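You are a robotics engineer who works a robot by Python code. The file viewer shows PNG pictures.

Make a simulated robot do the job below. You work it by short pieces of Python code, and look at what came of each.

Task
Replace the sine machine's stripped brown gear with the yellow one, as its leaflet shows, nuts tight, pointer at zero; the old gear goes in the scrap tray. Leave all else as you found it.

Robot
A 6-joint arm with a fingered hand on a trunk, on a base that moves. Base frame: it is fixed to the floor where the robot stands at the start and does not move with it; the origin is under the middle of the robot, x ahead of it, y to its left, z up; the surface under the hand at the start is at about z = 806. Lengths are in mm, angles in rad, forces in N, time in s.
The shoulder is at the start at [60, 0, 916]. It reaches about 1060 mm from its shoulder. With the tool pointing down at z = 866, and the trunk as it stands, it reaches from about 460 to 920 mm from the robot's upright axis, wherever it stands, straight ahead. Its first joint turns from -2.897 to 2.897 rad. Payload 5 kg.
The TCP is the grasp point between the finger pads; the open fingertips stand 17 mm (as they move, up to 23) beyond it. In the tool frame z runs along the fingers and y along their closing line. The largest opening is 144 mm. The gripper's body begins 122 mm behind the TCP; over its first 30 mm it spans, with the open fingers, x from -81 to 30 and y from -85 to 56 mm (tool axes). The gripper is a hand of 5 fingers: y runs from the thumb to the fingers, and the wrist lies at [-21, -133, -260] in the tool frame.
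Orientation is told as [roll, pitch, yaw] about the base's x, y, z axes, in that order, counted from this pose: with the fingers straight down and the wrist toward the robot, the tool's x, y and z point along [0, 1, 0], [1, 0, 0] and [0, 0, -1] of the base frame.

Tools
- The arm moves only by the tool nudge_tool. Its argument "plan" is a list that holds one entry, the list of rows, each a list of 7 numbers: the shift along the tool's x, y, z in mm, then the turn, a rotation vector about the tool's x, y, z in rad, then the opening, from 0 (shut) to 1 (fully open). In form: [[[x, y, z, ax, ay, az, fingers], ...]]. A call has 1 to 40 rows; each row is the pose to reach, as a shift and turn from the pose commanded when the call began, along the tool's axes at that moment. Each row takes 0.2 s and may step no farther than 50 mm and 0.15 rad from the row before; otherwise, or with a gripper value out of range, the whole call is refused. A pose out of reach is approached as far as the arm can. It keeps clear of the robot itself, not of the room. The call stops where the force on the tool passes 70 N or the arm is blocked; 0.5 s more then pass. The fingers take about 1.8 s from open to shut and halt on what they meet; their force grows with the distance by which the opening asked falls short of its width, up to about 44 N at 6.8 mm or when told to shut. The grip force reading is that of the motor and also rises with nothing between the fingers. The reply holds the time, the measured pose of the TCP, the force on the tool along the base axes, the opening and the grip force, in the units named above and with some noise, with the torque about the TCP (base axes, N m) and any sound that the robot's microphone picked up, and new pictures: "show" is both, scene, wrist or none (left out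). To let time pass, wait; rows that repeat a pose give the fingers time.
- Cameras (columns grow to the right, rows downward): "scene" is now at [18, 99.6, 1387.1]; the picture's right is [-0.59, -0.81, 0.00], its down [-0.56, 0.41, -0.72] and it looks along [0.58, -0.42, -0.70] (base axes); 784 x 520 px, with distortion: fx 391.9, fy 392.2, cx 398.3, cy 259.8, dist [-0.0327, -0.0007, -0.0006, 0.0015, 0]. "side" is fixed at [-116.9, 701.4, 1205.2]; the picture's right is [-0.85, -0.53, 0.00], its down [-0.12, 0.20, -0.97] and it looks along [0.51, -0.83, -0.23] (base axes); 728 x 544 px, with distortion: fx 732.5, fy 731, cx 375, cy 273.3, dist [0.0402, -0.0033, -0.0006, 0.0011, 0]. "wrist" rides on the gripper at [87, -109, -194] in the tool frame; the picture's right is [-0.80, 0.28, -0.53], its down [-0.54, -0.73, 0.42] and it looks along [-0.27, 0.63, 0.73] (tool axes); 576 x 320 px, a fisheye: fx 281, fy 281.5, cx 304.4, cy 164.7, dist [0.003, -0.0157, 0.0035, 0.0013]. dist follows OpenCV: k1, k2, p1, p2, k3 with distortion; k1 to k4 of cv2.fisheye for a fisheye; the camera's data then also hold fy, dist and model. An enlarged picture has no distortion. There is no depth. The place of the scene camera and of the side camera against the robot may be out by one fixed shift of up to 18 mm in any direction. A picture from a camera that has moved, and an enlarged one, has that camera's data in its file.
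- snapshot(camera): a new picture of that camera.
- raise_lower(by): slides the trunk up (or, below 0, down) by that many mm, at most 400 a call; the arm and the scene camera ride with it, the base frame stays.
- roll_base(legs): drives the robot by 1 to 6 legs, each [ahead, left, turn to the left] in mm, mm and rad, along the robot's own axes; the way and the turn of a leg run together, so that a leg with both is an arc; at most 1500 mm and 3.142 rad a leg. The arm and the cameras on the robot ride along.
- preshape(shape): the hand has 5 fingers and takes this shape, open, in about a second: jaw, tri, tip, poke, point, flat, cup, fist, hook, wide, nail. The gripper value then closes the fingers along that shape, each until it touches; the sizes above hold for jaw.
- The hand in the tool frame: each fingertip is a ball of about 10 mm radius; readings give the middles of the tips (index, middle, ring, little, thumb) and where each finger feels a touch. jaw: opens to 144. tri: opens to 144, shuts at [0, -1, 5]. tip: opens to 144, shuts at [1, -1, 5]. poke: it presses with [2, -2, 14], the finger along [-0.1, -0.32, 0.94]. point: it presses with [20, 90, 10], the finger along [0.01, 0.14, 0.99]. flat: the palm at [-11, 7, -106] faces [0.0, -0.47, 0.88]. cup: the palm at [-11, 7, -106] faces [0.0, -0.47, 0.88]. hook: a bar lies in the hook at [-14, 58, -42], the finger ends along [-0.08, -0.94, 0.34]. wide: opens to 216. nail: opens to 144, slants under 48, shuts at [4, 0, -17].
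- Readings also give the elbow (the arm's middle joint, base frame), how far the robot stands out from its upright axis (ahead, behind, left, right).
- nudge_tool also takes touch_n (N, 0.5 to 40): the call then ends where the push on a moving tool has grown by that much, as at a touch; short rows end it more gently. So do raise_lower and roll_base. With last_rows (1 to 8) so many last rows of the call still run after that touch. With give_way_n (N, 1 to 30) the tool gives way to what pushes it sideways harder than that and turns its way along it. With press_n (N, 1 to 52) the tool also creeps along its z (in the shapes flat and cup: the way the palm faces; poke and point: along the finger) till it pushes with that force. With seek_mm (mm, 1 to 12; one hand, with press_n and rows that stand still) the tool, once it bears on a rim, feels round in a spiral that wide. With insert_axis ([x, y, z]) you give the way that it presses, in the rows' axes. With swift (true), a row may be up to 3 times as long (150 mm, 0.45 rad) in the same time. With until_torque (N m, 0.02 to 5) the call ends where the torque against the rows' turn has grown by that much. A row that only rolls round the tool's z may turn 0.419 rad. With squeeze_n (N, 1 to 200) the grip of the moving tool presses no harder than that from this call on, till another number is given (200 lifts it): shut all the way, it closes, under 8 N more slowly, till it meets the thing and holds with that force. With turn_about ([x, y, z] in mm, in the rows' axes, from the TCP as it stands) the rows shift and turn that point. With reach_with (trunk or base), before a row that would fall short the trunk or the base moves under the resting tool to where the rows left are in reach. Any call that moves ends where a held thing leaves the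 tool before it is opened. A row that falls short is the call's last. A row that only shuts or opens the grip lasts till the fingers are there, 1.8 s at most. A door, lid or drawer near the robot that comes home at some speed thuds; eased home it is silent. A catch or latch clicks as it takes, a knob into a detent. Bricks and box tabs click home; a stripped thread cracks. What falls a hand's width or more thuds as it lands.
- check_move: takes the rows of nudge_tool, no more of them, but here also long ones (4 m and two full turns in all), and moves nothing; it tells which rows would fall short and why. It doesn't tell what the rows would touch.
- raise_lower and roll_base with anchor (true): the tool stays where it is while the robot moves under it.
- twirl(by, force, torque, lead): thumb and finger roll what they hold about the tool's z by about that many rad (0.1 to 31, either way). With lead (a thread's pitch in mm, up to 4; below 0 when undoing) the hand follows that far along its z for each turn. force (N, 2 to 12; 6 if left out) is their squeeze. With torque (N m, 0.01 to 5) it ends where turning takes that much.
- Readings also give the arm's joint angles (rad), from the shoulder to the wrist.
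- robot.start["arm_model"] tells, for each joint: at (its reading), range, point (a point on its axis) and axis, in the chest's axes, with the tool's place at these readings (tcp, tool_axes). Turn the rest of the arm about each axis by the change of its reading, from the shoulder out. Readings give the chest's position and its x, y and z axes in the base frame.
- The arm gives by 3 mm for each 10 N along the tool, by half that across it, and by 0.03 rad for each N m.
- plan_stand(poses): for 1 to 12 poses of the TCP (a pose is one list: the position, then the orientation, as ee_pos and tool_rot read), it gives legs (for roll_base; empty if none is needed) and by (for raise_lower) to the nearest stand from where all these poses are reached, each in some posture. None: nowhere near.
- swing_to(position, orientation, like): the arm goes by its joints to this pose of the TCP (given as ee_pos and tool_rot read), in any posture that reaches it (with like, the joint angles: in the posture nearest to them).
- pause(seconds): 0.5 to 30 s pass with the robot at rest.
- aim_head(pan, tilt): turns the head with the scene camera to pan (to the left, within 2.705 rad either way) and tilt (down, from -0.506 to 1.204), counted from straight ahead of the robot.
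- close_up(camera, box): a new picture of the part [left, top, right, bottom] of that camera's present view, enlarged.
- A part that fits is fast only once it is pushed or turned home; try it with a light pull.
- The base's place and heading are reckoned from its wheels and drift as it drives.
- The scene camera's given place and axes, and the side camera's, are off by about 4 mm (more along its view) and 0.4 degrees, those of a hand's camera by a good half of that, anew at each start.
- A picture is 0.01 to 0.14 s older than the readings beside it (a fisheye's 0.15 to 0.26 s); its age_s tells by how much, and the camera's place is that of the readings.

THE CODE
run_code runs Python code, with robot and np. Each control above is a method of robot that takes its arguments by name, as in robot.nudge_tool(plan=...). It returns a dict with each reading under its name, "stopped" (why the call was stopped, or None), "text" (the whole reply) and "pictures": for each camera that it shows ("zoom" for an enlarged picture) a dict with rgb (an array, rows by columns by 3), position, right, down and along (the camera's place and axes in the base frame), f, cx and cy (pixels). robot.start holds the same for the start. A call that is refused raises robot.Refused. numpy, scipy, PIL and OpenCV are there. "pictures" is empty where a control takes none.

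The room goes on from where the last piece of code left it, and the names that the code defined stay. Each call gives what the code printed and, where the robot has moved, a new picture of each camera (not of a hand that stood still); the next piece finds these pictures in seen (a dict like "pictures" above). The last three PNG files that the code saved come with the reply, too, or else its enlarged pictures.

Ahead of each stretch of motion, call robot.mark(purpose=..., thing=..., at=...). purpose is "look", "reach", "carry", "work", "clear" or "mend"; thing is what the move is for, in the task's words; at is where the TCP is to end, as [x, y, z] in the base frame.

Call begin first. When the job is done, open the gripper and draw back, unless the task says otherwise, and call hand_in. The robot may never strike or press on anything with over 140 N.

Request:
begin()

```text
The code runs in /workdir/runs/start0.
clock: 0.0
ee_pos: [515.5, -121.2, 991.1]
tool_rot: [0.0, 0.001, 0.0]
contact_force: [0.1, 0.3, 0.0]
wrist_torque: [0.01, 0.03, 0.02]
width: 143.7
gripper_force: 0.1
shape: jaw
fingertips: [[9.5, 81.8, 4.9], [-16.3, 82.1, 6.5], [-38.5, 83.0, 0.4], [-60.7, 80.5, -25.9], [0.0, -82.5, 2.9]]
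joint angles: [0.417, -0.281, 0.0, 1.984, 0.058, 1.005, -0.826]
elbow: [6.0, 23.9, 1268.6]
trunk travel left (down, up): [-325.0, 265.0]
robot x, y, heading: [3.3, -1.7, -0.0]
stands out: [623.0, 319.0, 319.0, 319.0]
chest position: [0.0, -0.4, 916.0]
chest axes: [[1.0, 0.0, -0.0004], [0.0, 1.0, -0.0001], [0.0004, 0.0001, 1.0]]
head pan, tilt: [-0.63, 0.77]
at 0 s; pictures: scene, wrist, side
```

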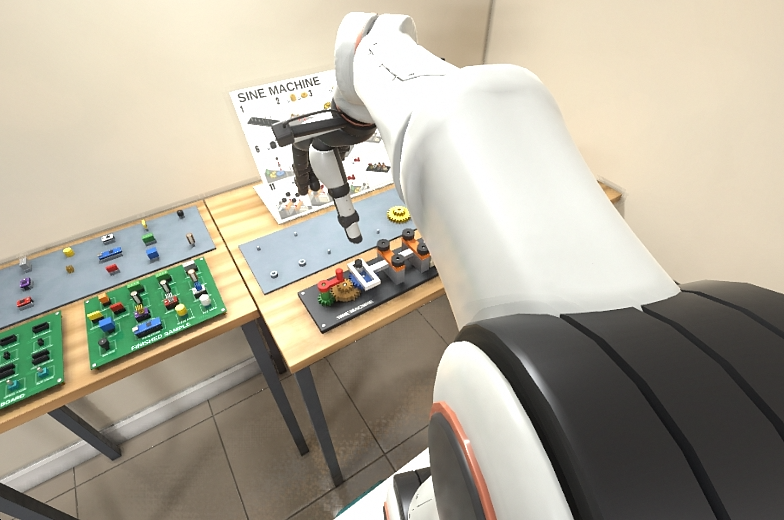

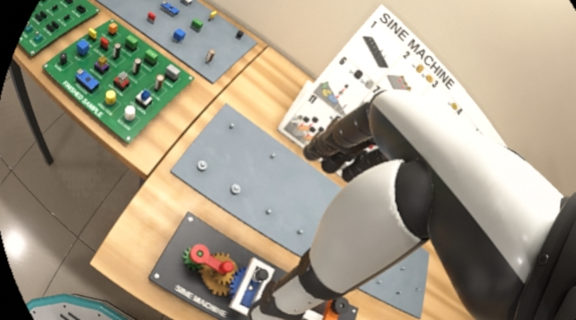

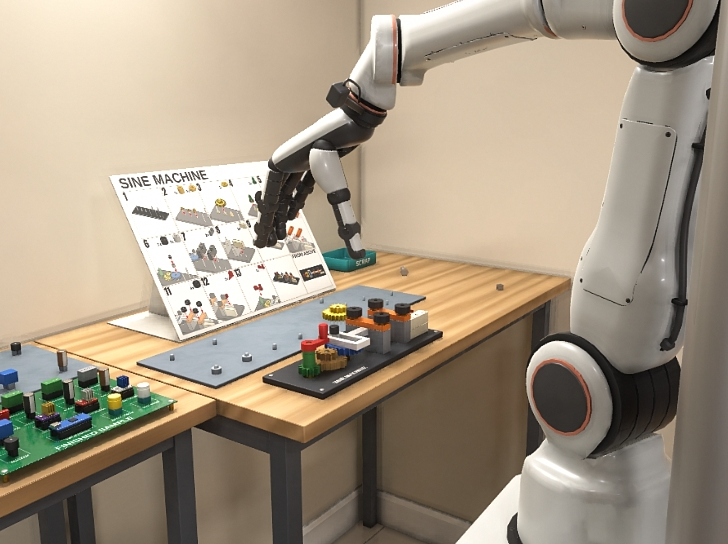

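```python
from PIL import Image
import cv2, json
print(robot.start.keys())
print(robot.start['arm_model'])
def sv(p,name):
    Image.fromarray(p['rgb']).save(name)
def cu(cam,box,name):
    r=robot.close_up(camera=cam,box=box)
    p=r['pictures']['zoom']; sv(p,name); return p
a=cu('side',[100,150,350,345],'a.png')
b=cu('side',[255,280,455,410],'b.png')
c=cu('scene',[290,195,450,335],'c.png')
print({k:v for k,v in a.items() if k!='rgb'},a['rgb'].shape)
```

```text
dict_keys(['stopped', 'text', 'clock', 'ee_pos', 'tool_rot', 'contact_force', 'wrist_torque', 'width', 'gripper_force', 'shape', 'fingertips', 'joint angles', 'elbow', 'trunk travel left (down, up)', 'robot x, y, heading', 'stands out', 'chest position', 'chest axes', 'head pan, tilt', 'pictures', 'arm_model'])
{'at': [0.41678, -0.28013, 0.0, 1.98444, 0.05794, 1.00566, -0.82537], 'range': [[-2.86234, 2.86234], [-1.46608, 2.05949], [0.0, 0.0], [0.03491, 2.56563], [-2.86234, 2.86234], [-2.86234, 2.86234], [-3.00197, 3.00197]], 'point': [[59.7, -0.1, -171.4], [59.7, -0.1, 0.3], [32.8, 11.7, 102.2], [4.5, 24.2, 351.0], [128.2, -30.6, 372.4], [381.1, -142.5, 335.3], [423.2, -142.5, 279.4]], 'axis': [[0.0004, 0.0001, -1.0], [0.4048, 0.9144, 0.0003], [0.0, 0.0, 0.0], [0.4048, 0.9144, 0.0003], [0.9063, -0.4012, -0.1328], [0.8094, 0.5871, -0.0165], [0.602, -0.0003, -0.7985]], 'slides': [False, False, False, False, False, False, False], 'tcp': [514.5, -121.3, 75.1], 'tool_axes': [[0.0003, 1.0, -0.0002], [1.0, -0.0003, 0.0002], [0.0002, -0.0002, -1.0]]}
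{'position': array([-116.9,  701.4, 1205.2]), 'right': array([-0.8489, -0.5286,  0.    ]), 'down': array([-0.1227,  0.1971, -0.9727]), 'along': array([ 0.5142, -0.8257, -0.2322]), 'f': 2036.6, 'cx': 779.1, 'cy': 343.0, 'age_s': 0.096} (543, 728, 3)
at 0 s; pictures: a.png, b.png, c.png
```

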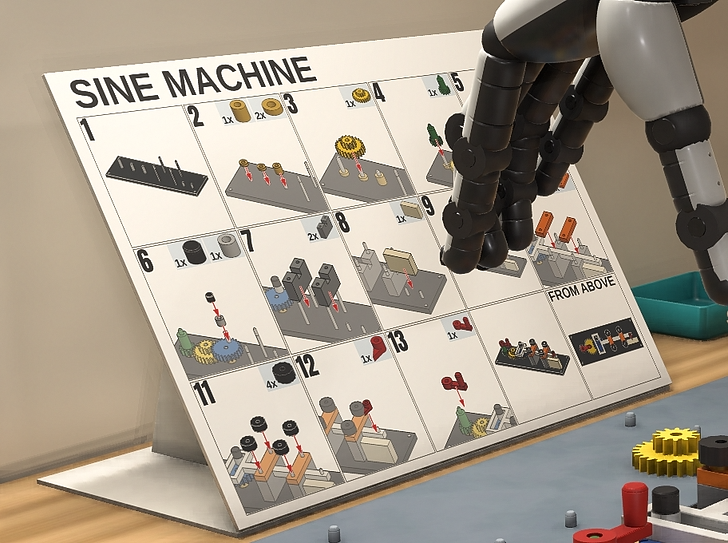

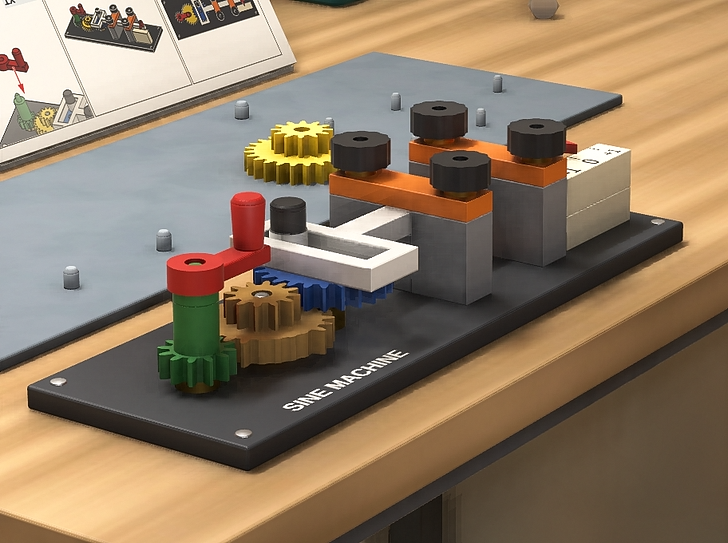

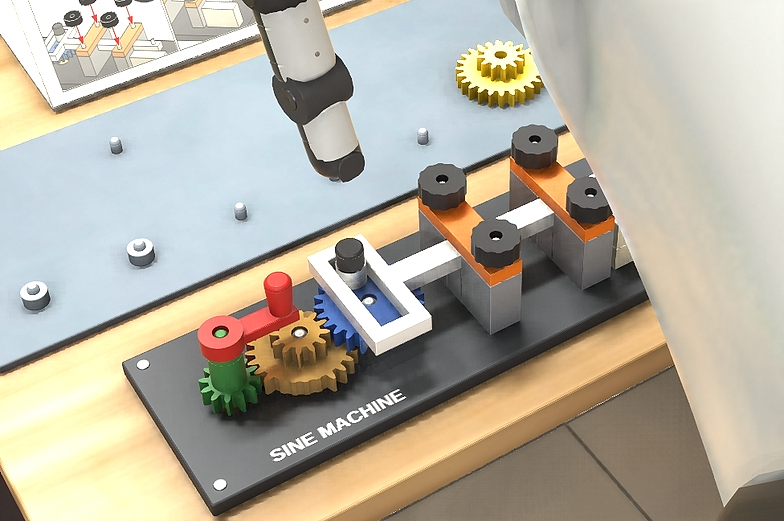

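```python
a=cu('side',[120,170,240,260],'a.png')
b=cu('side',[135,225,255,315],'b.png')
c=cu('side',[160,260,280,345],'c.png')
```

```text
at 0 s; pictures: a.png, b.png, c.png
```

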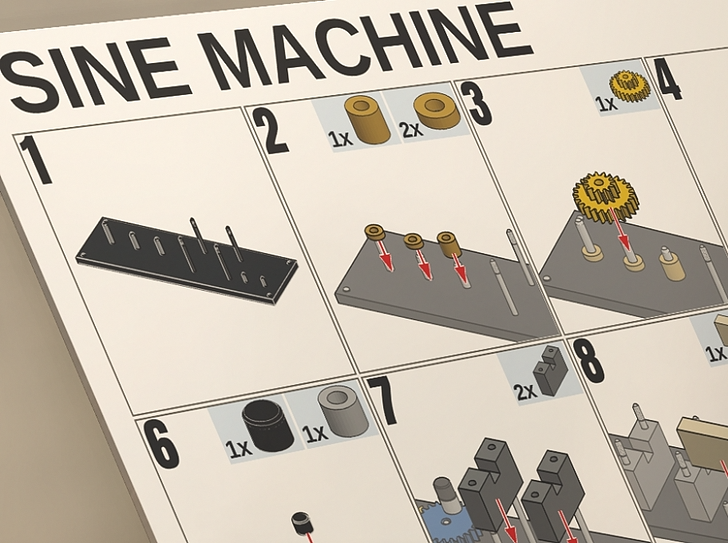

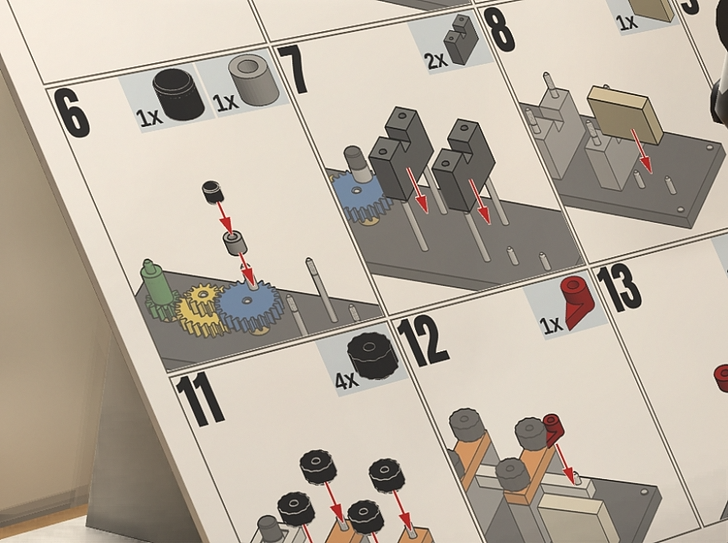

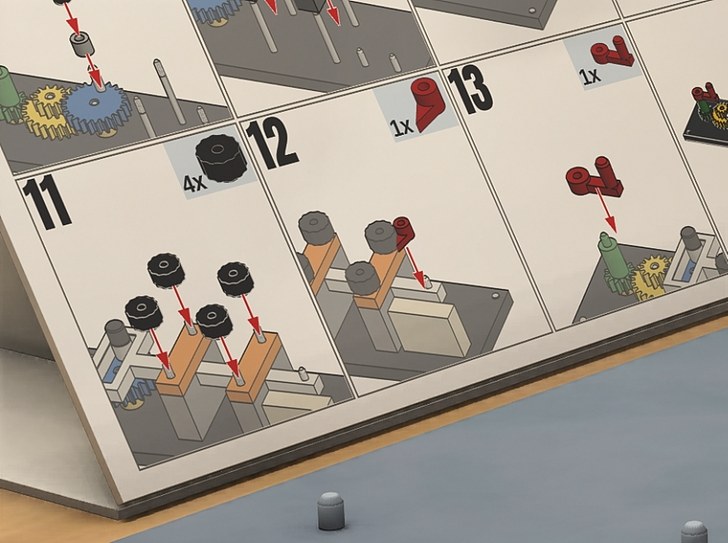

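```python
a=cu('side',[230,230,340,312],'a.png')
b=cu('scene',[220,60,400,230],'b.png')
c=cu('side',[300,230,560,330],'c.png')
```

```text
at 0 s; pictures: a.png, b.png, c.png
```

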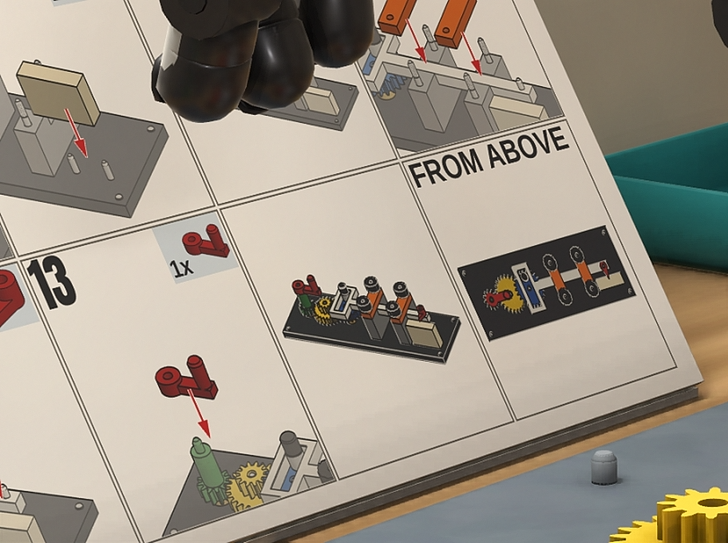

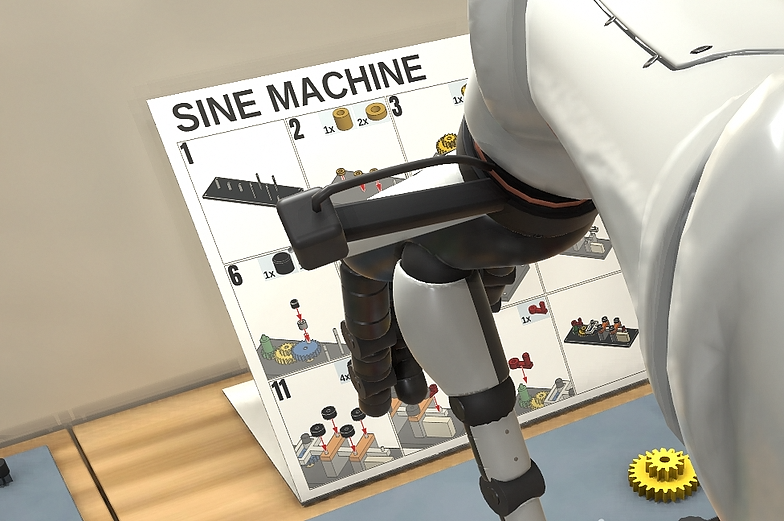

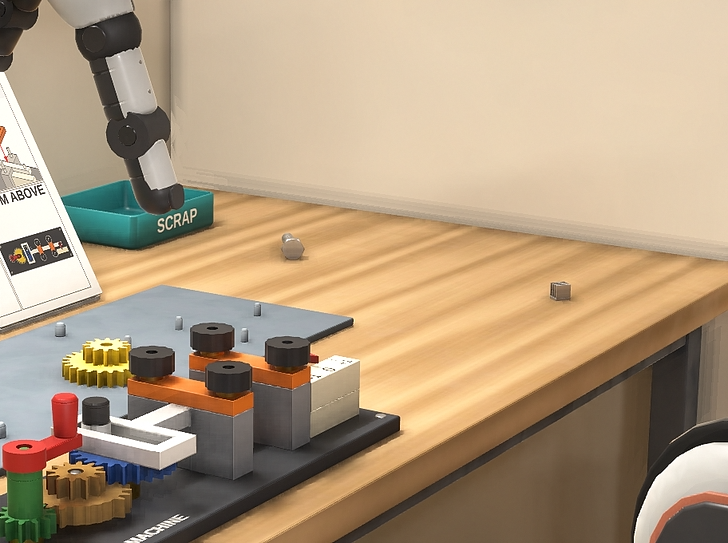

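```python
S1=cu('scene',[305,245,395,315],'a.png')
D1=cu('side',[285,305,405,395],'b.png')
W1=cu('wrist',[140,190,320,320],'c.png')
for p in (S1,D1,W1): print({k:v for k,v in p.items() if k!='rgb'},p['rgb'].shape)
print({k:{kk:vv for kk,vv in v.items() if kk!='rgb'} for k,v in robot.start['pictures'].items()})
```

```text
{'position': array([  18. ,   99.6, 1387.1]), 'right': array([-5.886e-01, -8.085e-01,  3.000e-04]), 'down': array([-0.5624,  0.4091, -0.7185]), 'along': array([ 0.5808, -0.4231, -0.6955]), 'f': 2905.7, 'cx': 751.3, 'cy': 109.7, 'age_s': 0.049} (521, 784, 3)
{'position': array([-116.9,  701.4, 1205.2]), 'right': array([-0.8489, -0.5286,  0.    ]), 'down': array([-0.1227,  0.1971, -0.9727]), 'along': array([ 0.5142, -0.8257, -0.2322]), 'f': 4412.3, 'cx': 544.5, 'cy': -191.2, 'age_s': 0.096} (543, 728, 3)
{'position': array([ 407. ,  -35. , 1185.6]), 'right': array([ 0.2831, -0.7965,  0.5342]), 'down': array([-0.7265, -0.5417, -0.4228]), 'along': array([ 0.6263, -0.2685, -0.732 ]), 'f': 701.2, 'cx': 532.4, 'cy': 5.2, 'age_s': 0.174} (576, 576, 3)
{'scene': {'position': array([  18. ,   99.6, 1387.1]), 'right': array([-5.886e-01, -8.085e-01,  3.000e-04]), 'down': array([-0.5624,  0.4091, -0.7185]), 'along': array([ 0.5808, -0.4231, -0.6955]), 'f': 391.9, 'cx': 398.3, 'cy': 259.8, 'fy': 392.2, 'dist': array([-0.0327, -0.0007, -0.0006,  0.0015,  0.    ]), 'model': 'radial', 'age_s': 0.049}, 'wrist': {'position': array([ 407. ,  -35. , 1185.6]), 'right': array([ 0.2831, -0.7965,  0.5342]), 'down': array([-0.7265, -0.5417, -0.4228]), 'along': array([ 0.6263, -0.2685, -0.732 ]), 'f': 281.0, 'cx': 304.4, 'cy': 164.7, 'fy': 281.5, 'dist': array([ 0.003 , -0.0157,  0.0035,  0.0013]), 'model': 'fisheye', 'age_s': 0.174}, 'side': {'position': array([-116.9,  701.4,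 1205.2]), 'right': array([-0.8489, -0.5286,  0.    ]), 'down': array([-0.1227,  0.1971, -0.9727]), 'along': array([ 0.5142, -0.8257, -0.2322]), 'f': 732.5, 'cx': 375.0, 'cy': 273.3, 'fy': 731.0, 'dist': array([ 0.0402, -0.0033, -0.0006,  0.0011,  0.    ]), 'model': 'radial', 'age_s': 0.096}}
at 0 s; pictures: a.png, b.png, c.png
```

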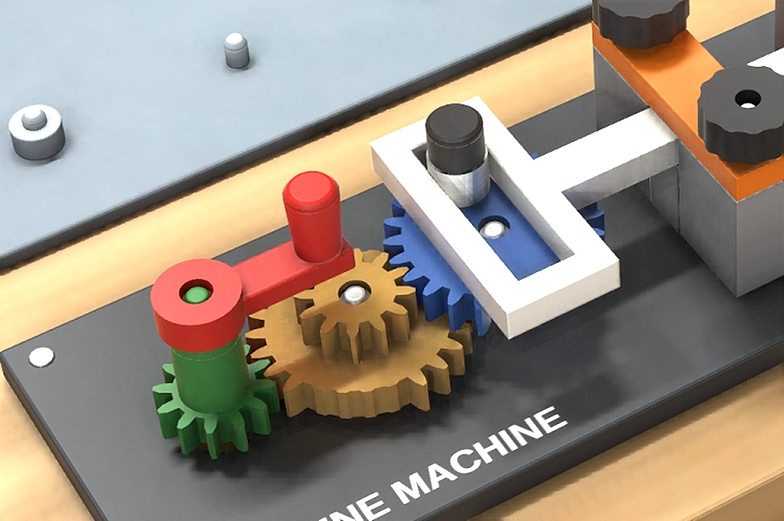

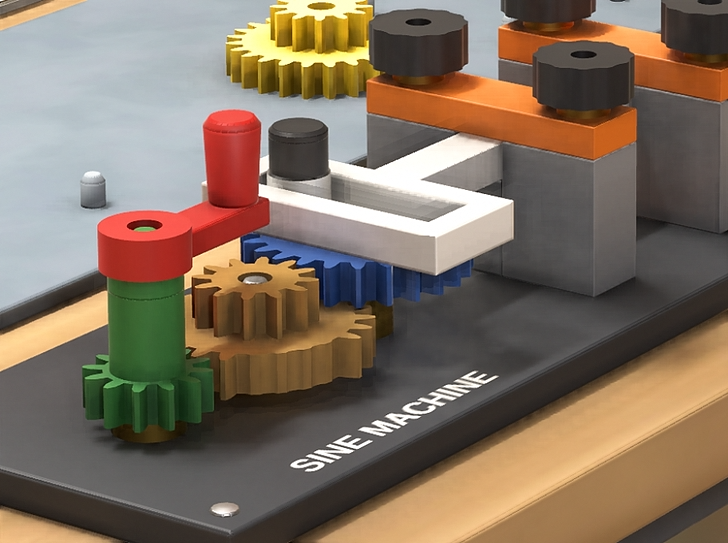

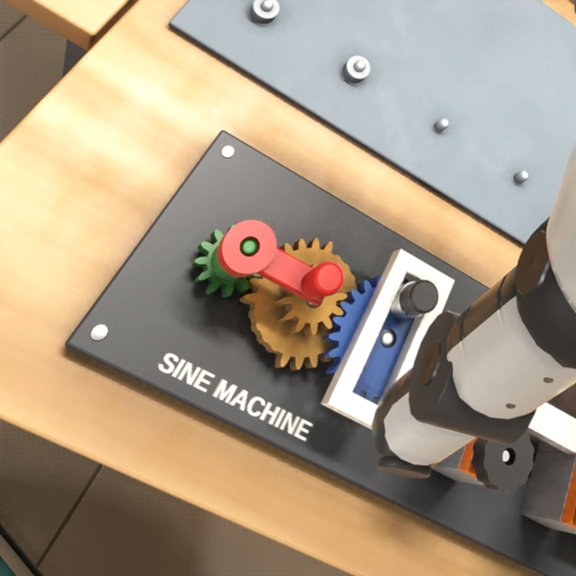

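```python
np.set_printoptions(precision=2,suppress=True,linewidth=150)
def ray(p,u,v):
    if 'dist' in p and p.get('dist') is not None and 'model' in p:
        K=np.array([[p['f'],0,p['cx']],[0,p['fy'],p['cy']],[0,0,1.]])
        pt=np.array([[[u,v]]],float)
        if p['model']=='fisheye': x,y=cv2.fisheye.undistortPoints(pt,K,np.array(p['dist'],float))[0,0]
        else: x,y=cv2.undistortPoints(pt,K,np.array(p['dist'],float))[0,0]
    else:
        x=(u-p['cx'])/p['f']; y=(v-p['cy'])/p['f']
    d=np.array(p['along'])+x*np.array(p['right'])+y*np.array(p['down'])
    return np.array(p['position'],float),d/np.linalg.norm(d)
def proj(p,P):
    P=np.atleast_2d(np.array(P,float))-np.array(p['position'])
    c=np.stack([P@p['right'],P@p['down'],P@p['along']],1)
    if 'model' in p:
        K=np.array([[p['f'],0,p['cx']],[0,p['fy'],p['cy']],[0,0,1.]])
        if p['model']=='fisheye': o=cv2.fisheye.projectPoints(c[None],np.zeros(3),np.zeros(3),K,np.array(p['dist'],float))[0][0]
        else: o=cv2.projectPoints(c,np.zeros(3),np.zeros(3),K,np.array(p['dist'],float))[0][:,0]
    else:
        o=np.stack([p['cx']+p['f']*c[:,0]/c[:,2],p['cy']+p['f']*c[:,1]/c[:,2]],1)
    return o if len(o)>1 else o[0]
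def onz(p,u,v,z):
    o,d=ray(p,u,v); return o+d*(z-o[2])/d[2]
def tri(*obs):
    A=np.zeros((3,3));b=np.zeros(3);rs=[]
    for p,u,v in obs:
        o,d=ray(p,u,v);M=np.eye(3)-np.outer(d,d);A+=M;b+=M@o;rs.append((o,M))
    X=np.linalg.solve(A,b)
    return X,np.array([np.linalg.norm(M@(X-o)) for o,M in rs])
pts={'green':((196,293),(146,229),(249,246)),
'brown':((354,293),(255,278),None),
'blue':((494,229),None,(387,338)),
'cap':((454,122),(298,128),(422,296)),
'handle':((311,187),(232,119),(327,277)),
'nut1':((748,98),(583,54),(509,456)),
'yokeFL':((509,313),(436,237),(323,403)),
'rivBL':((41,356),None,(227,151)),
'rivFL':(None,(224,510),(99,331)),
'pin3':((236,40),(92,175),(442,124)),
}
for k,(s,d,w) in pts.items():
    ob={n:(p,*q) for n,p,q in (('s',S1,s),('d',D1,d),('w',W1,w)) if q}
    print(k,tri(*ob.values()))
    for a,b in (('s','d'),('s','w'),('d','w')):
        if a in ob and b in ob: print('    ',a,b,tri(ob[a],ob[b]))
```

```text
green (array([478.2 , -72.62, 871.99]), array([3.58, 3.8 , 3.98]))
     s d (array([470.66, -67.88, 876.33]), array([0.67, 0.67]))
     s w (array([485.24, -73.68, 860.62]), array([0.78, 0.78]))
     d w (array([479.33, -74.77, 872.72]), array([3.28, 3.28]))
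brown (array([ 468.42, -107.2 ,  853.  ]), array([0.59, 0.59]))
     s d (array([ 468.42, -107.2 ,  853.  ]), array([0.59, 0.59]))
blue (array([ 481.74, -155.38,  835.8 ]), array([0.44, 0.44]))
     s w (array([ 481.74, -155.38,  835.8 ]), array([0.44, 0.44]))
cap (array([ 490.96, -151.83,  873.01]), array([2.61, 4.  , 4.46]))
     s d (array([ 483.92, -147.82,  876.79]), array([0.49, 0.49]))
     s w (array([ 498.75, -155.32,  861.24]), array([0., 0.]))
     d w (array([ 491.9 , -152.9 ,  873.82]), array([3.98, 3.98]))
handle (array([ 476.14, -104.21,  890.53]), array([2.87, 3.82, 4.19]))
     s d (array([ 469.16, -100.24,  894.24]), array([0.46, 0.46]))
     s w (array([ 483.13, -106.2 ,  879.62]), array([0.08, 0.08]))
     d w (array([ 477.11, -105.56,  891.43]), array([3.67, 3.67]))
nut1 (array([ 446.14, -211.74,  882.8 ]), array([2.89, 5.52, 5.55]))
     s d (array([ 437.19, -205.44,  888.66]), array([0.73, 0.73]))
     s w (array([ 453.13, -216.53,  870.91]), array([0.22, 0.22]))
     d w (array([ 447.19, -213.08,  883.57]), array([5.31, 5.31]))
yokeFL (array([ 439.54, -134.38,  858.33]), array([2.64, 4.88, 5.21]))
     s d (array([ 432.04, -130.23,  863.18]), array([0.67, 0.67]))
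     s w (array([ 445.71, -136.71,  846.93]), array([0.54, 0.54]))
     d w (array([ 440.47, -135.32,  859.34]), array([4.83, 4.83]))
rivBL (array([532.29, -46.29, 811.98]), array([0.93, 0.93]))
     s w (array([532.29, -46.29, 811.98]), array([0.93, 0.93]))
rivFL (array([436.89, -45.08, 822.46]), array([3.57, 3.57]))
     d w (array([436.89, -45.08, 822.46]), array([3.57, 3.57]))
pin3 (array([ 561.45, -132.92,  860.31]), array([ 7.2 , 20.7 , 17.74]))
     s d (array([ 537.72, -122.11,  868.92]), array([10.32, 10.32]))
     s w (array([ 603.13, -143.06,  819.  ]), array([0.17, 0.17]))
     d w (array([ 564.39, -139.92,  857.78]), array([18.74, 18.74]))
at 0 s; pictures: none, as the robot has not moved
```

```python
from scipy.spatial.transform import Rotation as Rot
R0=np.array([[0,1,0],[1,0,0],[0,0,-1.]]).T
def Rtool(rpy): return Rot.from_euler('xyz',rpy).as_matrix()@R0
def tipsW(r): return np.array(r['ee_pos'])+np.array(r['fingertips'])@Rtool(r['tool_rot']).T
T=tipsW(robot.start); print(T)
def draw(p,name,pts=(),circles=(),lines=(),scale=1,crop=None):
    im=p['rgb'].copy()
    if scale!=1: im=cv2.resize(im,None,fx=scale,fy=scale,interpolation=cv2.INTER_CUBIC)
    def q(P):
        o=np.atleast_2d(proj(p,P)); return np.round(((o+0.5)*scale-0.5)*16).astype(np.int32)
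    for P in pts:
        cv2.circle(im,tuple(int(v) for v in q(P)[0]),2*16,(255,0,255),1,cv2.LINE_AA,4)
    for c in circles:
        C,r=c[0],c[1]; t=np.linspace(0,2*np.pi,60)
        cv2.polylines(im,[q(np.array(C)+r*np.stack([np.cos(t),np.sin(t),0*t],1))],True,(0,255,255) if len(c)<3 else c[2],1,cv2.LINE_AA,4)
    for L in lines:
        cv2.polylines(im,[q(np.array(L))],False,(255,0,255),1,cv2.LINE_AA,4)
    if crop: im=im[int(crop[1]*scale):int(crop[3]*scale),int(crop[0]*scale):int(crop[2]*scale)]
    Image.fromarray(im).save(name)
S2=cu('scene',[280,150,400,260],'a.png')
D2=cu('side',[240,190,380,280],'b.png')
W2=cu('wrist',[150,60,350,260],'c.png')
draw(S2,'a.png',T);draw(D2,'b.png',T);draw(W2,'c.png',T)
print(proj(S2,T),proj(D2,T),proj(W2,T))
```

```text
[[ 597.3  -111.7   986.12]
 [ 597.59 -137.5   984.52]
 [ 598.5  -159.7   990.62]
 [ 596.03 -181.9  1016.92]
 [ 433.   -121.2   988.28]]
[[222.59 194.38]
 [283.37 175.28]
 [330.84 142.33]
 [376.2   68.02]
 [469.56 407.16]] [[ 84.4  349.24]
 [142.45 339.4 ]
 [188.11 306.23]
 [239.34 208.59]
 [581.55 400.9 ]] [[472.48 272.96]
 [518.31 307.67]
 [567.23 328.11]
 [649.41 336.07]
 [341.93 720.18]]
at 0 s; pictures: a.png, b.png, c.png
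```

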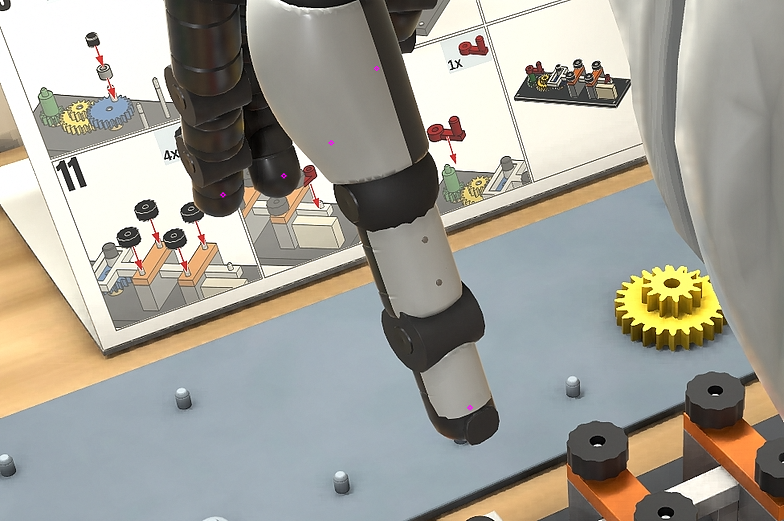

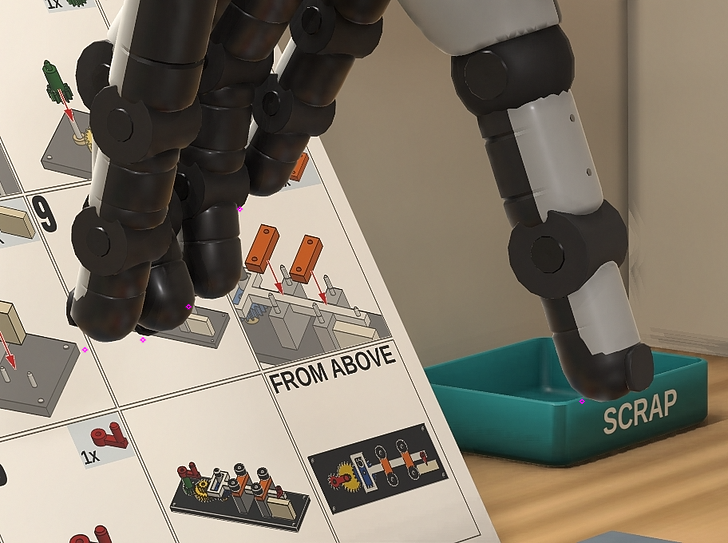

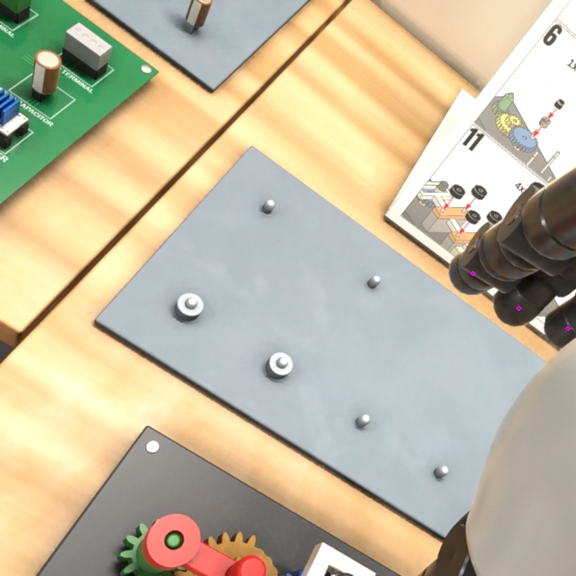

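```python
S3=cu('scene',[232,215,352,300],'a.png')
D3=cu('side',[130,310,290,400],'b.png')
D4=cu('side',[320,280,450,370],'c.png')
```

```text
at 0 s; pictures: a.png, b.png, c.png
```

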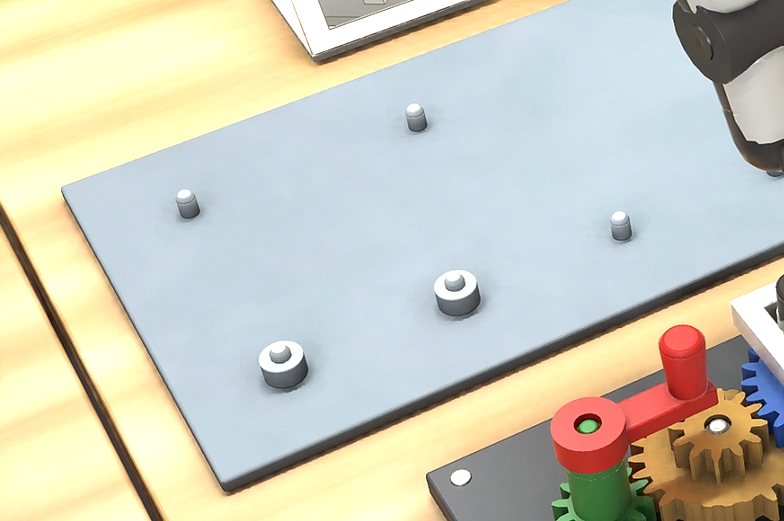

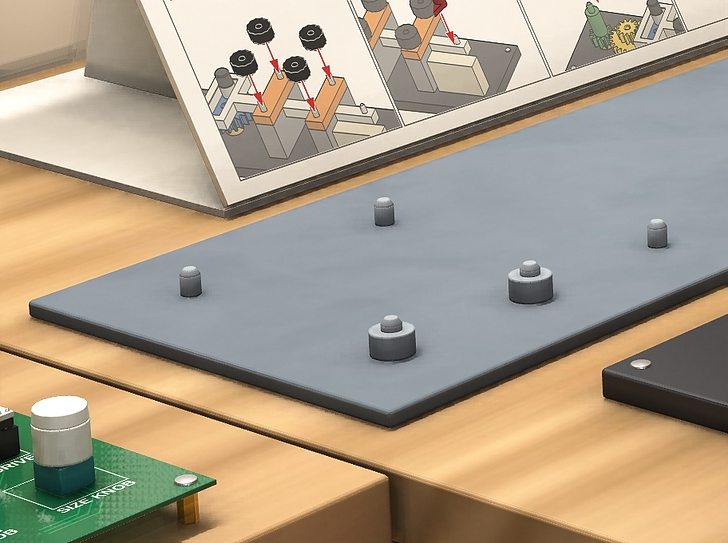

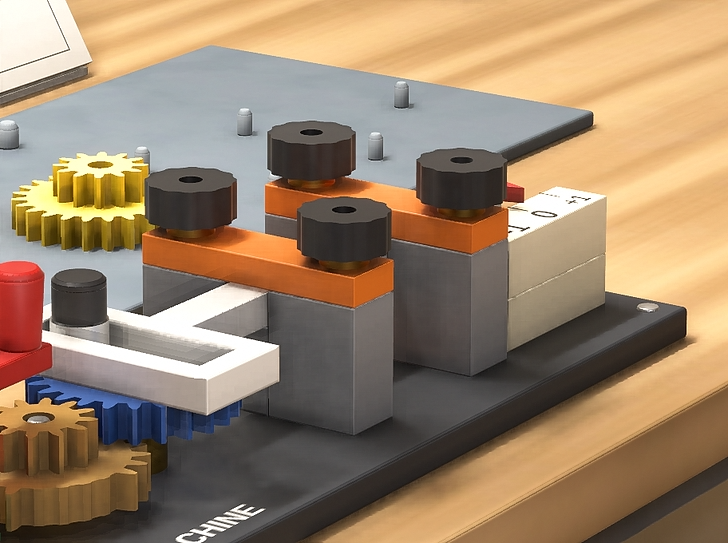

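```python
from scipy.optimize import least_squares
for p in (S1,S2,S3): p['cam']='s'
for p in (D1,D2,D3,D4): p['cam']='d'
for p in (W1,W2): p['cam']='w'
CAL=np.zeros(21)
def corr(p,cal=None):
    cal=CAL if cal is None else cal
    i={'s':3,'d':9,'w':15}[p['cam']]
    A=np.stack([p['right'],p['down'],p['along']],1)
    U,_,Vt=np.linalg.svd(A);A=U@Vt
    q=dict(p); q['position']=np.array(p['position'])+A@cal[i:i+3]+(cal[:3] if p['cam']!='w' else 0)
    B=A@Rot.from_rotvec(cal[i+3:i+6]).as_matrix()
    q['right'],q['down'],q['along']=B.T
    return q
OBS={
'green':[(S1,196,293),(D1,146,230),(W1,249,246),(W2,175,539),(S3,588,425)],
'cap':[(S1,454,122),(D1,298,127),(W1,422,296),(D4,78,277)],
'handle':[(S1,311,186),(D1,232,117),(W1,327,277),(S3,682,337)],
'nut1':[(S1,748,98),(D1,583,54),(W1,509,456),(D4,344,209)],
'yokeFL':[(S1,509,313),(D1,436,237),(W1,323,403),(D4,207,379)],
'rivBL':[(S1,41,356),(W1,227,151),(W2,152,446),(S3,460,477),(D3,640,364)],
'rivFL':[(D1,224,509),(W1,99,331)],
'm1':[(S3,185,195),(D3,190,269),(W2,270,204)],
'm2':[(S3,415,109),(D3,384,200),(W2,376,280)],
'c1':[(S3,280,350),(D3,391,318),(W2,191,302),(W1,268,5)],
'c2':[(S3,455,278),(D3,529,263),(W2,283,362),(W1,359,65)],
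'm3':[(S3,619,217),(D3,657,222),(W2,365,419),(W1,445,123),(S1,235,40)],
'matBL':[(S3,62,188),(D3,29,302),(W2,252,147)],
'matFL':[(S3,223,484),(D3,390,414),(W2,95,322)],
'baseBL':[(S3,427,475),(D3,603,369),(W2,147,426),(W1,222,131)],
'nut2':[(S2,598,440),(D1,418,22),(D4,190,179)],
'nut4':[(S2,715,390),(D4,312,131)],
'yel':[(S2,671,283),(D4,101,164),(D1,321,5)],
'brown':[(S1,354,293),(D1,255,277)],
'blue':[(S1,494,229),(W1,387,338)],
}
KNOWN=[(T[0],S2,217,194,1.5),(T[1],S2,276,175,1.5),(T[4],S2,459,414,2.),(T[0],D2,106,307,1.5),(T[1],D2,160,300,1.5),(T[4],D2,594,365,1.5),(T[3],D2,270,168,2.),(T[0],W2,471,273,1.5),(T[1],W2,517,305,1.5)]
def BA(verbose=True):
    global CAL,PT
    names=list(OBS)
    X0=np.array([tri(*[(corr(p),u,v) for p,u,v in OBS[n]])[0] for n in names])
    sig=np.r_[[10]*3,[2.5,2.5,4],[.005]*3,[2.5,2.5,4],[.005]*3,[1.5,1.5,2],[.003]*3]
    def res(x):
        cal=x[:21];X=x[21:].reshape(-1,3);r=list(cal/sig);cc={}
        def C(p):
            if id(p) not in cc: cc[id(p)]=corr(p,cal)
            return cc[id(p)]
        for n,P in zip(names,X):
            for p,u,v in OBS[n]: r+=list((proj(C(p),P)-[u,v])/1.2)
        for P,p,u,v,s in KNOWN:
            q=C(p); r+=list((proj(q,P)-[u,v])/q['f']*np.linalg.norm(P-q['position'])/s)
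        return np.array(r)
    o=least_squares(res,np.r_[CAL,X0.ravel()],x_scale=np.r_[sig,np.ones(X0.size)],loss='soft_l1')
    CAL=o.x[:21];PT=dict(zip(names,o.x[21:].reshape(-1,3)))
    if verbose:
        print('cal',CAL[:3],CAL[3:6],CAL[6:9]*57.3,CAL[9:12],CAL[12:15]*57.3,CAL[15:18],CAL[18:]*57.3,'cost',o.cost)
        for n in names: print(n,PT[n],np.array([np.linalg.norm(proj(corr(p),PT[n])-[u,v]) for p,u,v in OBS[n]]))
        print(o.fun[-2*len(KNOWN):])
BA()
```

```text
cal [ 5.04 -2.94 -5.59] [ 1.21  0.2  -2.54] [ 0.06  0.07 -0.13] [-1.74  0.61  2.13] [-0.29 -0.14 -0.19] [ 1.21  0.75 -1.88] [ 0.01 -0.   -0.03] cost 18.466465082706307
green [484.07 -75.5  860.99] [1.24 2.27 0.32 1.5  0.36]
cap [ 498.02 -157.15  861.36] [0.51 0.15 0.79 0.46]
handle [ 482.34 -108.3   879.84] [0.59 0.21 1.93 0.44]
nut1 [ 451.71 -217.17  872.51] [0.64 0.22 1.21 0.2 ]
yokeFL [ 444.77 -138.82  847.96] [1.12 0.22 3.53 0.29]
rivBL [531.08 -48.11 812.45] [0.85 0.31 0.07 0.28 0.71]
rivFL [439.32 -44.36 812.73] [0.27 0.51]
m1 [705.57 -27.14 815.66] [0.31 0.13 0.41]
m2 [ 702.06 -113.81  815.26] [0.24 0.18 0.22]
c1 [610.64 -22.94 819.04] [0.83 0.72 0.72 0.51]
c2 [608.12 -84.61 818.97] [1.14 0.97 0.39 1.08]
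m3 [ 605.59 -146.35  815.69] [0.51 0.27 0.24 1.23 0.14]
matBL [746.98   5.2  805.92] [0.1  0.03 0.22]
matFL [577.61  12.8  806.66] [0.53 0.07 1.49]
baseBL [539.14 -40.37 811.39] [0.73 0.39 0.46 0.47]
nut2 [ 503.77 -219.68  872.08] [0.3  0.16 0.35]
nut4 [ 500.3  -278.39  872.65] [0.07 0.04]
yel [ 621.42 -343.66  827.64] [0.52 0.77 0.35]
brown [ 481.48 -115.42  837.79] [0.08 0.07]
blue [ 480.51 -156.71  836.82] [0.27 0.52]
[-0.25 -0.44  0.39 -0.45  0.83 -1.13 -0.16  0.51  0.67  0.05  2.29 -0.53 -1.34  0.18 -0.43 -0.42 -0.56  0.31]
at 0 s; pictures: none, as the robot has not moved
```

```python
d2=corr(D2);d4=corr(D4);s2=corr(S2)
for uv in [(568,467),(707,430),(455,452)]: print('tray',onz(d2,*uv,802))
for uv in [(568,397),(707,361),(543,339),(425,366)]: print('trayTop',onz(d2,*uv,827),onz(d2,*uv,832))
for uv in [(245,135),(401,107),(376,159),(8,147)]: print('pin',onz(d4,*uv,806))
for uv in [(212,47),(593,112)]: print('matcorner',onz(d4,*uv,806))
for uv in [(573,392),(342,488),(183,404)]: print('pin s',onz(s2,*uv,806))
for uv in [(462,160)]: print('nut3',onz(d4,*uv,872.5))
print('scale',[onz(d4,*uv,848) for uv in [(606,196),(556,186),(508,234)]], 'base',onz(d4,686,307,812),onz(d4,605,305,812))
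print(robot.plan_stand(poses=[[820,-800,870,0,0,-0.7]])['text'])
```

```text
tray [ 806.23 -653.37  802.  ]
tray [ 792.85 -747.39  802.  ]
tray [ 864.66 -649.61  802.  ]
trayTop [ 822.57 -677.8   827.  ] [ 810.03 -659.29  832.  ]
trayTop [ 811.16 -776.53  827.  ] [ 798.77 -756.69  832.  ]
trayTop [ 903.81 -776.69  827.  ] [ 890.18 -756.85  832.  ]
trayTop [ 914.98 -696.45  827.  ] [ 901.19 -677.69  832.  ]
pin [ 641.97 -461.05  806.  ]
pin [ 614.84 -521.95  806.  ]
pin [ 587.85 -460.02  806.  ]
pin [ 702.72 -404.15  806.  ]
matcorner [ 718.64 -556.42  806.  ]
matcorner [ 553.7  -553.18  806.  ]
pin s [ 602.07 -270.62  806.  ]
pin s [ 607.37 -146.77  806.  ]
pin s [ 704.44 -113.52  806.  ]
nut3 [ 448.61 -276.18  872.5 ]
scale [array([ 435.41, -339.28,  848.  ]), array([ 452.92, -340.41,  848.  ]), array([ 441.27, -290.49,  848.  ])] base [ 416.61 -356.42  812.  ] [ 438.   -345.03  812.  ]
legs: None
by: None
at 0 s; pictures: scene, wrist, side
```

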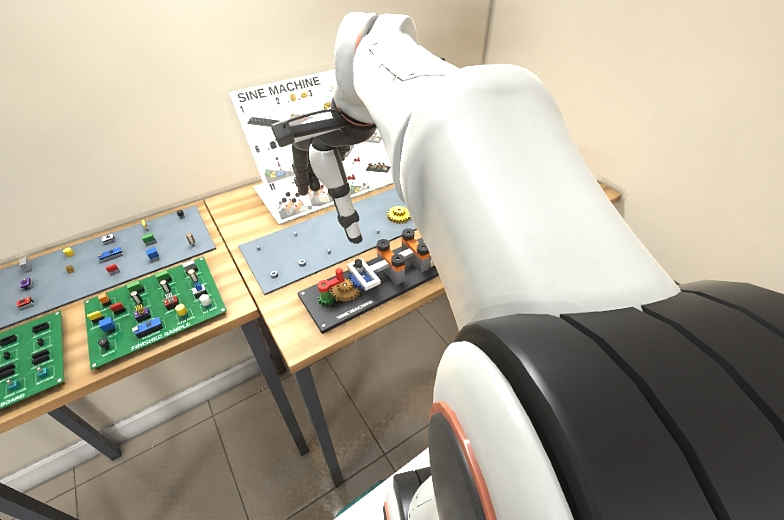

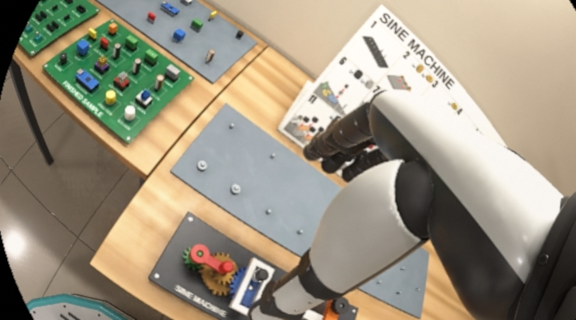

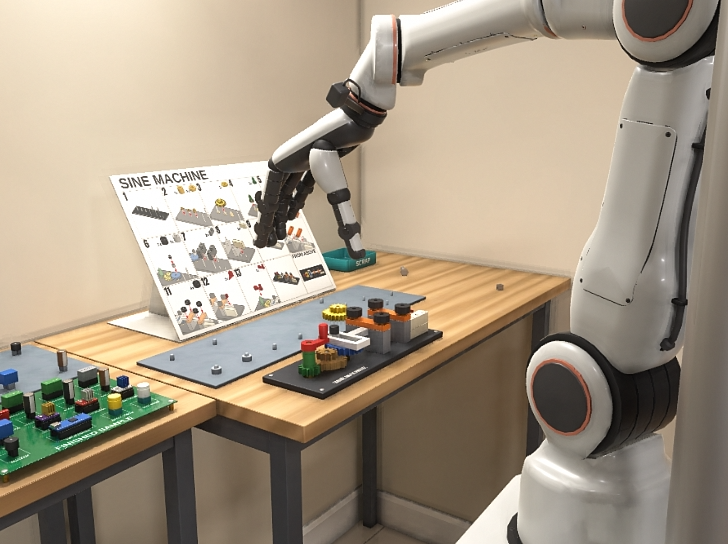

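```python
ST={'r':robot.start}
def cur():
    r=ST['r']; return np.array(r['ee_pos'],float),Rtool(r['tool_rot'])
def row(P,R,g,base=None):
    p0,Rc=cur() if base is None else base
    return [*map(float,Rc.T@(np.array(P,float)-p0)),*map(float,Rot.from_matrix(Rc.T@R).as_rotvec()),float(g)]
def chk(*poses):
    r=robot.check_move(plan=[[row(P,Rtool(a),0.5) for P,a in poses]]); return r['text']
for pitch in (0,-0.3,-0.6,-0.9):
    print(pitch,chk(([600,-400,960],[0,0,-0.5]),([825,-690,870],[0,pitch,-0.7])))
for yaw in (-1.6,-0.83,0,0.74,1.53):
    print(yaw,chk(([452,-217,930],[0,0,yaw]),([452,-217,873],[0,0,yaw]),([449,-276,873],[0,0,yaw]),([600,-276,820],[0,0,yaw])))
```

```text
0 would fall short: row 2 (row 2: the arm is stretched; short by 183.0 mm and 0.087 rad; no clear posture reaches the last pose from here; it does with the base 141.0 mm ahead and -141.0 to the left and the trunk moved by 150.0; with reach_with the robot looks for a place from which the rows are in reach)
fingertips at the last pose, as now bent (base frame): [[892.0, -735.0, 865.0], [877.0, -755.0, 864.0], [863.0, -773.0, 870.0], [846.0, -788.0, 896.0], [761.0, -637.0, 867.0]]
-0.3 would fall short: row 2 (row 2: the arm is stretched; short by 112.0 mm and 0.105 rad; no clear posture reaches the last pose from here; it does with the base 141.0 mm ahead and -141.0 to the left; with reach_with the robot looks for a place from which the rows are in reach)
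fingertips at the last pose, as now bent (base frame): [[890.0, -734.0, 889.0], [875.0, -754.0, 889.0], [860.0, -771.0, 895.0], [837.0, -781.0, 919.0], [764.0, -640.0, 843.0]]
-0.6 would fall short: row 2 (row 2: the arm is stretched; short by 18.0 mm and 0.017 rad; no clear posture reaches the last pose from here; it does with the base 100.0 mm ahead and 0.0 to the left; with reach_with the robot looks for a place from which the rows are in reach)
fingertips at the last pose, as now bent (base frame): [[883.0, -728.0, 912.0], [868.0, -748.0, 911.0], [851.0, -764.0, 917.0], [824.0, -770.0, 937.0], [773.0, -647.0, 821.0]]
-0.9 every row is in reach
fingertips at the last pose, as now bent (base frame): [[871.0, -718.0, 930.0], [856.0, -738.0, 931.0], [838.0, -753.0, 935.0], [807.0, -756.0, 949.0], [787.0, -658.0, 803.0]]
-1.6 every row is in reach
fingertips at the last pose, as now bent (base frame): [[606.0, -357.0, 815.0], [581.0, -358.0, 814.0], [558.0, -358.0, 820.0], [536.0, -354.0, 846.0], [602.0, -193.0, 817.0]]
-0.83 every row is in reach
fingertips at the last pose, as now bent (base frame): [[661.0, -330.0, 815.0], [643.0, -347.0, 814.0], [627.0, -364.0, 820.0], [608.0, -376.0, 846.0], [543.0, -215.0, 817.0]]
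0 every row is in reach
fingertips at the last pose, as now bent (base frame): [[680.0, -267.0, 815.0], [681.0, -292.0, 814.0], [682.0, -315.0, 820.0], [679.0, -337.0, 846.0], [516.0, -276.0, 817.0]]
0.74 every row is in reach
fingertips at the last pose, as now bent (base frame): [[653.0, -215.0, 815.0], [671.0, -233.0, 814.0], [687.0, -249.0, 820.0], [700.0, -267.0, 846.0], [538.0, -332.0, 817.0]]
1.53 would fall short: row 3 (row 3: joint 6 at its end (1 is at the shoulder); short by 32.0 mm and 0.017 rad; another posture of the arm reaches the last pose; with reach_with the robot looks for a place from which the rows are in reach)
fingertips at the last pose, as now bent (base frame): [[594.0, -195.0, 815.0], [619.0, -195.0, 814.0], [642.0, -195.0, 820.0], [664.0, -199.0, 846.0], [596.0, -359.0, 817.0]]
at 0 s; pictures: scene, wrist, side
```

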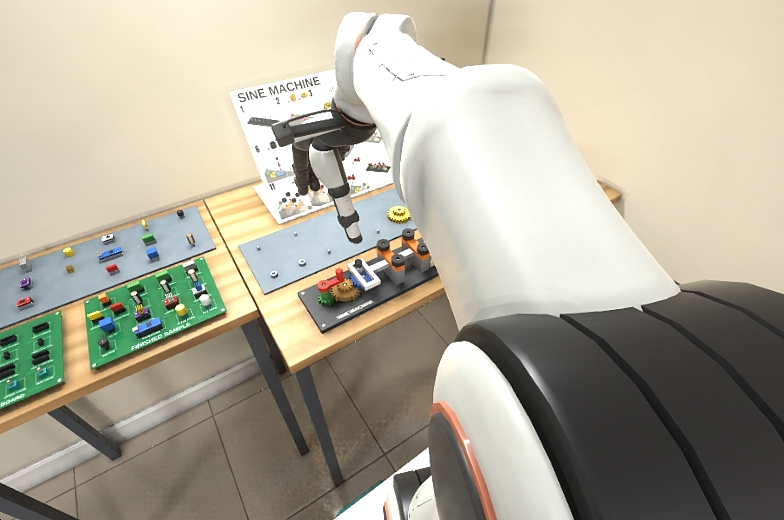

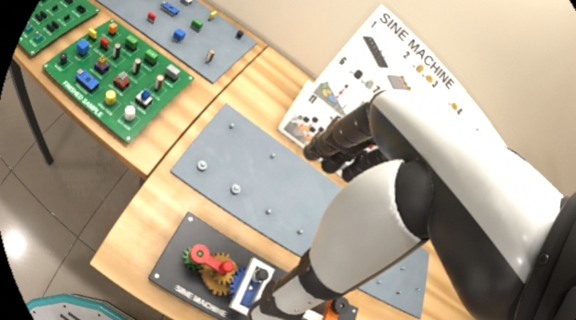

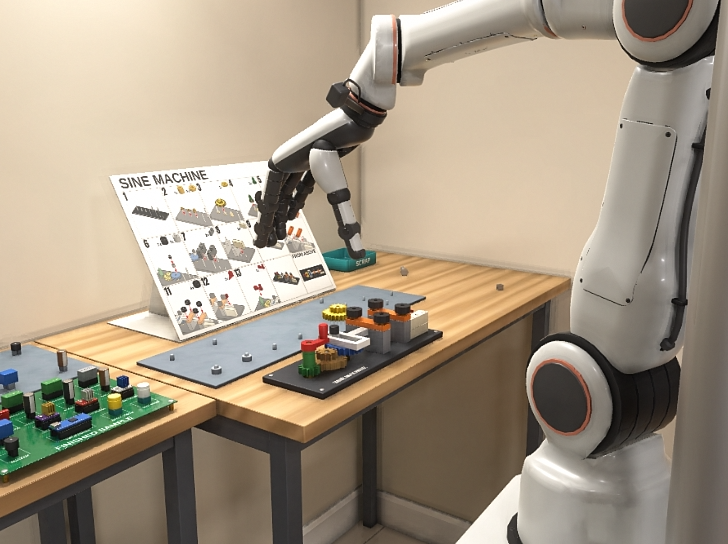

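```python
from scipy.spatial.transform import Slerp
ST['g']=1.0
LOG=[]
def upd(r,show=True):
    ST['r']=r; LOG.append(r)
    if show:
        print('t',r.get('clock'),'pos',r['ee_pos'],'rot',r['tool_rot'],'F',r.get('contact_force'),'Tq',r.get('wrist_torque'),'w',r.get('width'),'gf',r.get('gripper_force'),'stop',r['stopped'])
        for l in r['text'].split('\n'):
            if not l.startswith(('clock','ee_pos','tool_rot','contact_force','wrist_torque','width','gripper_force','shape','joint angles','elbow','trunk travel','robot x','stands out','chest','head pan')): print('   ',l)
    return r
def asR(a):
    a=np.array(a,float)
    if a.ndim==0: return Rtool([0,0,float(a)])
    return a if a.shape==(3,3) else Rtool(a)
def plan_path(wps,acc=14.,base=None,rnd=25.):
    # wps: (P, rot, grip or None, max mm per row on the way there)
    p0,Rc=cur() if base is None else base
    Ps=[p0];Rs=[Rc];Gs=[ST['g']];Vs=[]
    for P,a,g,v in wps:
        Ps.append(np.array(P,float));Rs.append(Rs[-1] if a is None else asR(a));Gs.append(Gs[-1] if g is None else g);Vs.append(v)
    L=[max(np.linalg.norm(Ps[i+1]-Ps[i]),Rot.from_matrix(Rs[i].T@Rs[i+1]).magnitude()*320,1e-3) for i in range(len(Vs))]
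    S=np.r_[0,np.cumsum(L)];Ps=np.array(Ps)
    s=np.linspace(0,S[-1],max(int(S[-1]*4),20))
    P=np.stack([np.interp(s,S,Ps[:,k]) for k in range(3)],1)
    for i in range(1,len(Vs)):
        d=min(rnd,L[i-1]*.4,L[i]*.4); m=np.abs(s-S[i])<d; t=((s[m]-S[i]+d)/(2*d))[:,None]
        A=Ps[i]+(Ps[i-1]-Ps[i])*d/L[i-1];B=Ps[i]+(Ps[i+1]-Ps[i])*d/L[i]
        P[m]=(1-t)**2*A+2*t*(1-t)*Ps[i]+t**2*B
    v=np.array(Vs,float)[np.clip(np.searchsorted(S,s,side='right')-1,0,len(Vs)-1)];ds=s[1]-s[0]
    v[0]=min(v[0],4);v[-1]=min(v[-1],3)
    for i in range(1,len(s)): v[i]=min(v[i],np.sqrt(v[i-1]**2+2*acc*ds))
    for i in range(len(s)-2,-1,-1): v[i]=min(v[i],np.sqrt(v[i+1]**2+2*acc*ds))
    t=np.r_[0,np.cumsum(ds/((v[1:]+v[:-1])/2))];n=max(1,int(np.ceil(t[-1])))
    sk=np.interp(np.arange(1,n+1)*t[-1]/n,t,s);sk=np.clip(sk,0,S[-1])
    sl=Slerp(S,Rot.from_matrix(np.array(Rs)))
    return [row([np.interp(x,s,P[:,k]) for k in range(3)],sl(x).as_matrix(),np.interp(x,S,Gs),(p0,Rc)) for x in sk]
def nudge(rows,**kw):
    r=robot.nudge_tool(plan=[rows],**kw); ST['g']=rows[-1][6]; return upd(r)
def go(*wps,base=None,rnd=25.,**kw):
    rows=plan_path(wps,base=base,rnd=rnd); assert len(rows)<=40,len(rows)
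    return nudge(rows,**kw)
def shot(cam,P,half,name=None):
    # enlarged picture around world point P, half-size in mm
    p=dict(robot.snapshot(camera=cam)['pictures'][cam]);p['cam']={'scene':'s','side':'d','wrist':'w'}[cam]
    q=corr(p);u,v=proj(q,P);H,W=p['rgb'].shape[:2]
    h=half*p['f']/np.linalg.norm(np.array(P)-q['position']); asp=1 if cam=='wrist' else W/H
    box=[max(0,u-h*asp),max(0,v-h),min(W,u+h*asp),min(H,v+h)]
    z=dict(robot.close_up(camera=cam,box=[int(round(b)) for b in box])['pictures']['zoom']);z['cam']=p['cam']
    if name: sv(z,name)
    return z
N1=np.array([451.7,-217.2,872.5])
robot.mark(purpose='reach',thing='first nut',at=[451.7,-217.2,873])
r=upd(robot.preshape(shape='tip'))
r=go(([451.7,-217.2,925],-0.83,0.28,42))
```

```text
t 0.9 pos [515.4, -121.3, 991.3] rot [-0.002, 0.001, -0.001] F [0.0, 0.2, 0.2] Tq [-0.03, 0.03, -0.02] w 140.0 gf 0.1 stop None
    fingertips: [[-0.1, 75.7, 7.0], [-13.9, -5.6, -60.0], [-36.1, -10.3, -76.0], [-51.6, -14.3, -80.6], [0.0, -82.5, 2.9]]
t 3.2 pos [452.2, -217.4, 924.9] rot [0.005, -0.002, -0.826] F [0.1, 0.0, 1.0] Tq [0.03, -0.01, 0.03] w 41.1 gf 0.1 stop None
    fingertips: [[1.1, 26.6, 5.7], [-11.8, -4.4, -68.1], [-35.1, -10.7, -79.5], [-52.1, -12.1, -87.1], [0.7, -31.7, 3.8]]
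    joints allow a turn about the tool's z of: [3.665, -2.269]
at 3 s; pictures: scene, wrist, side
```

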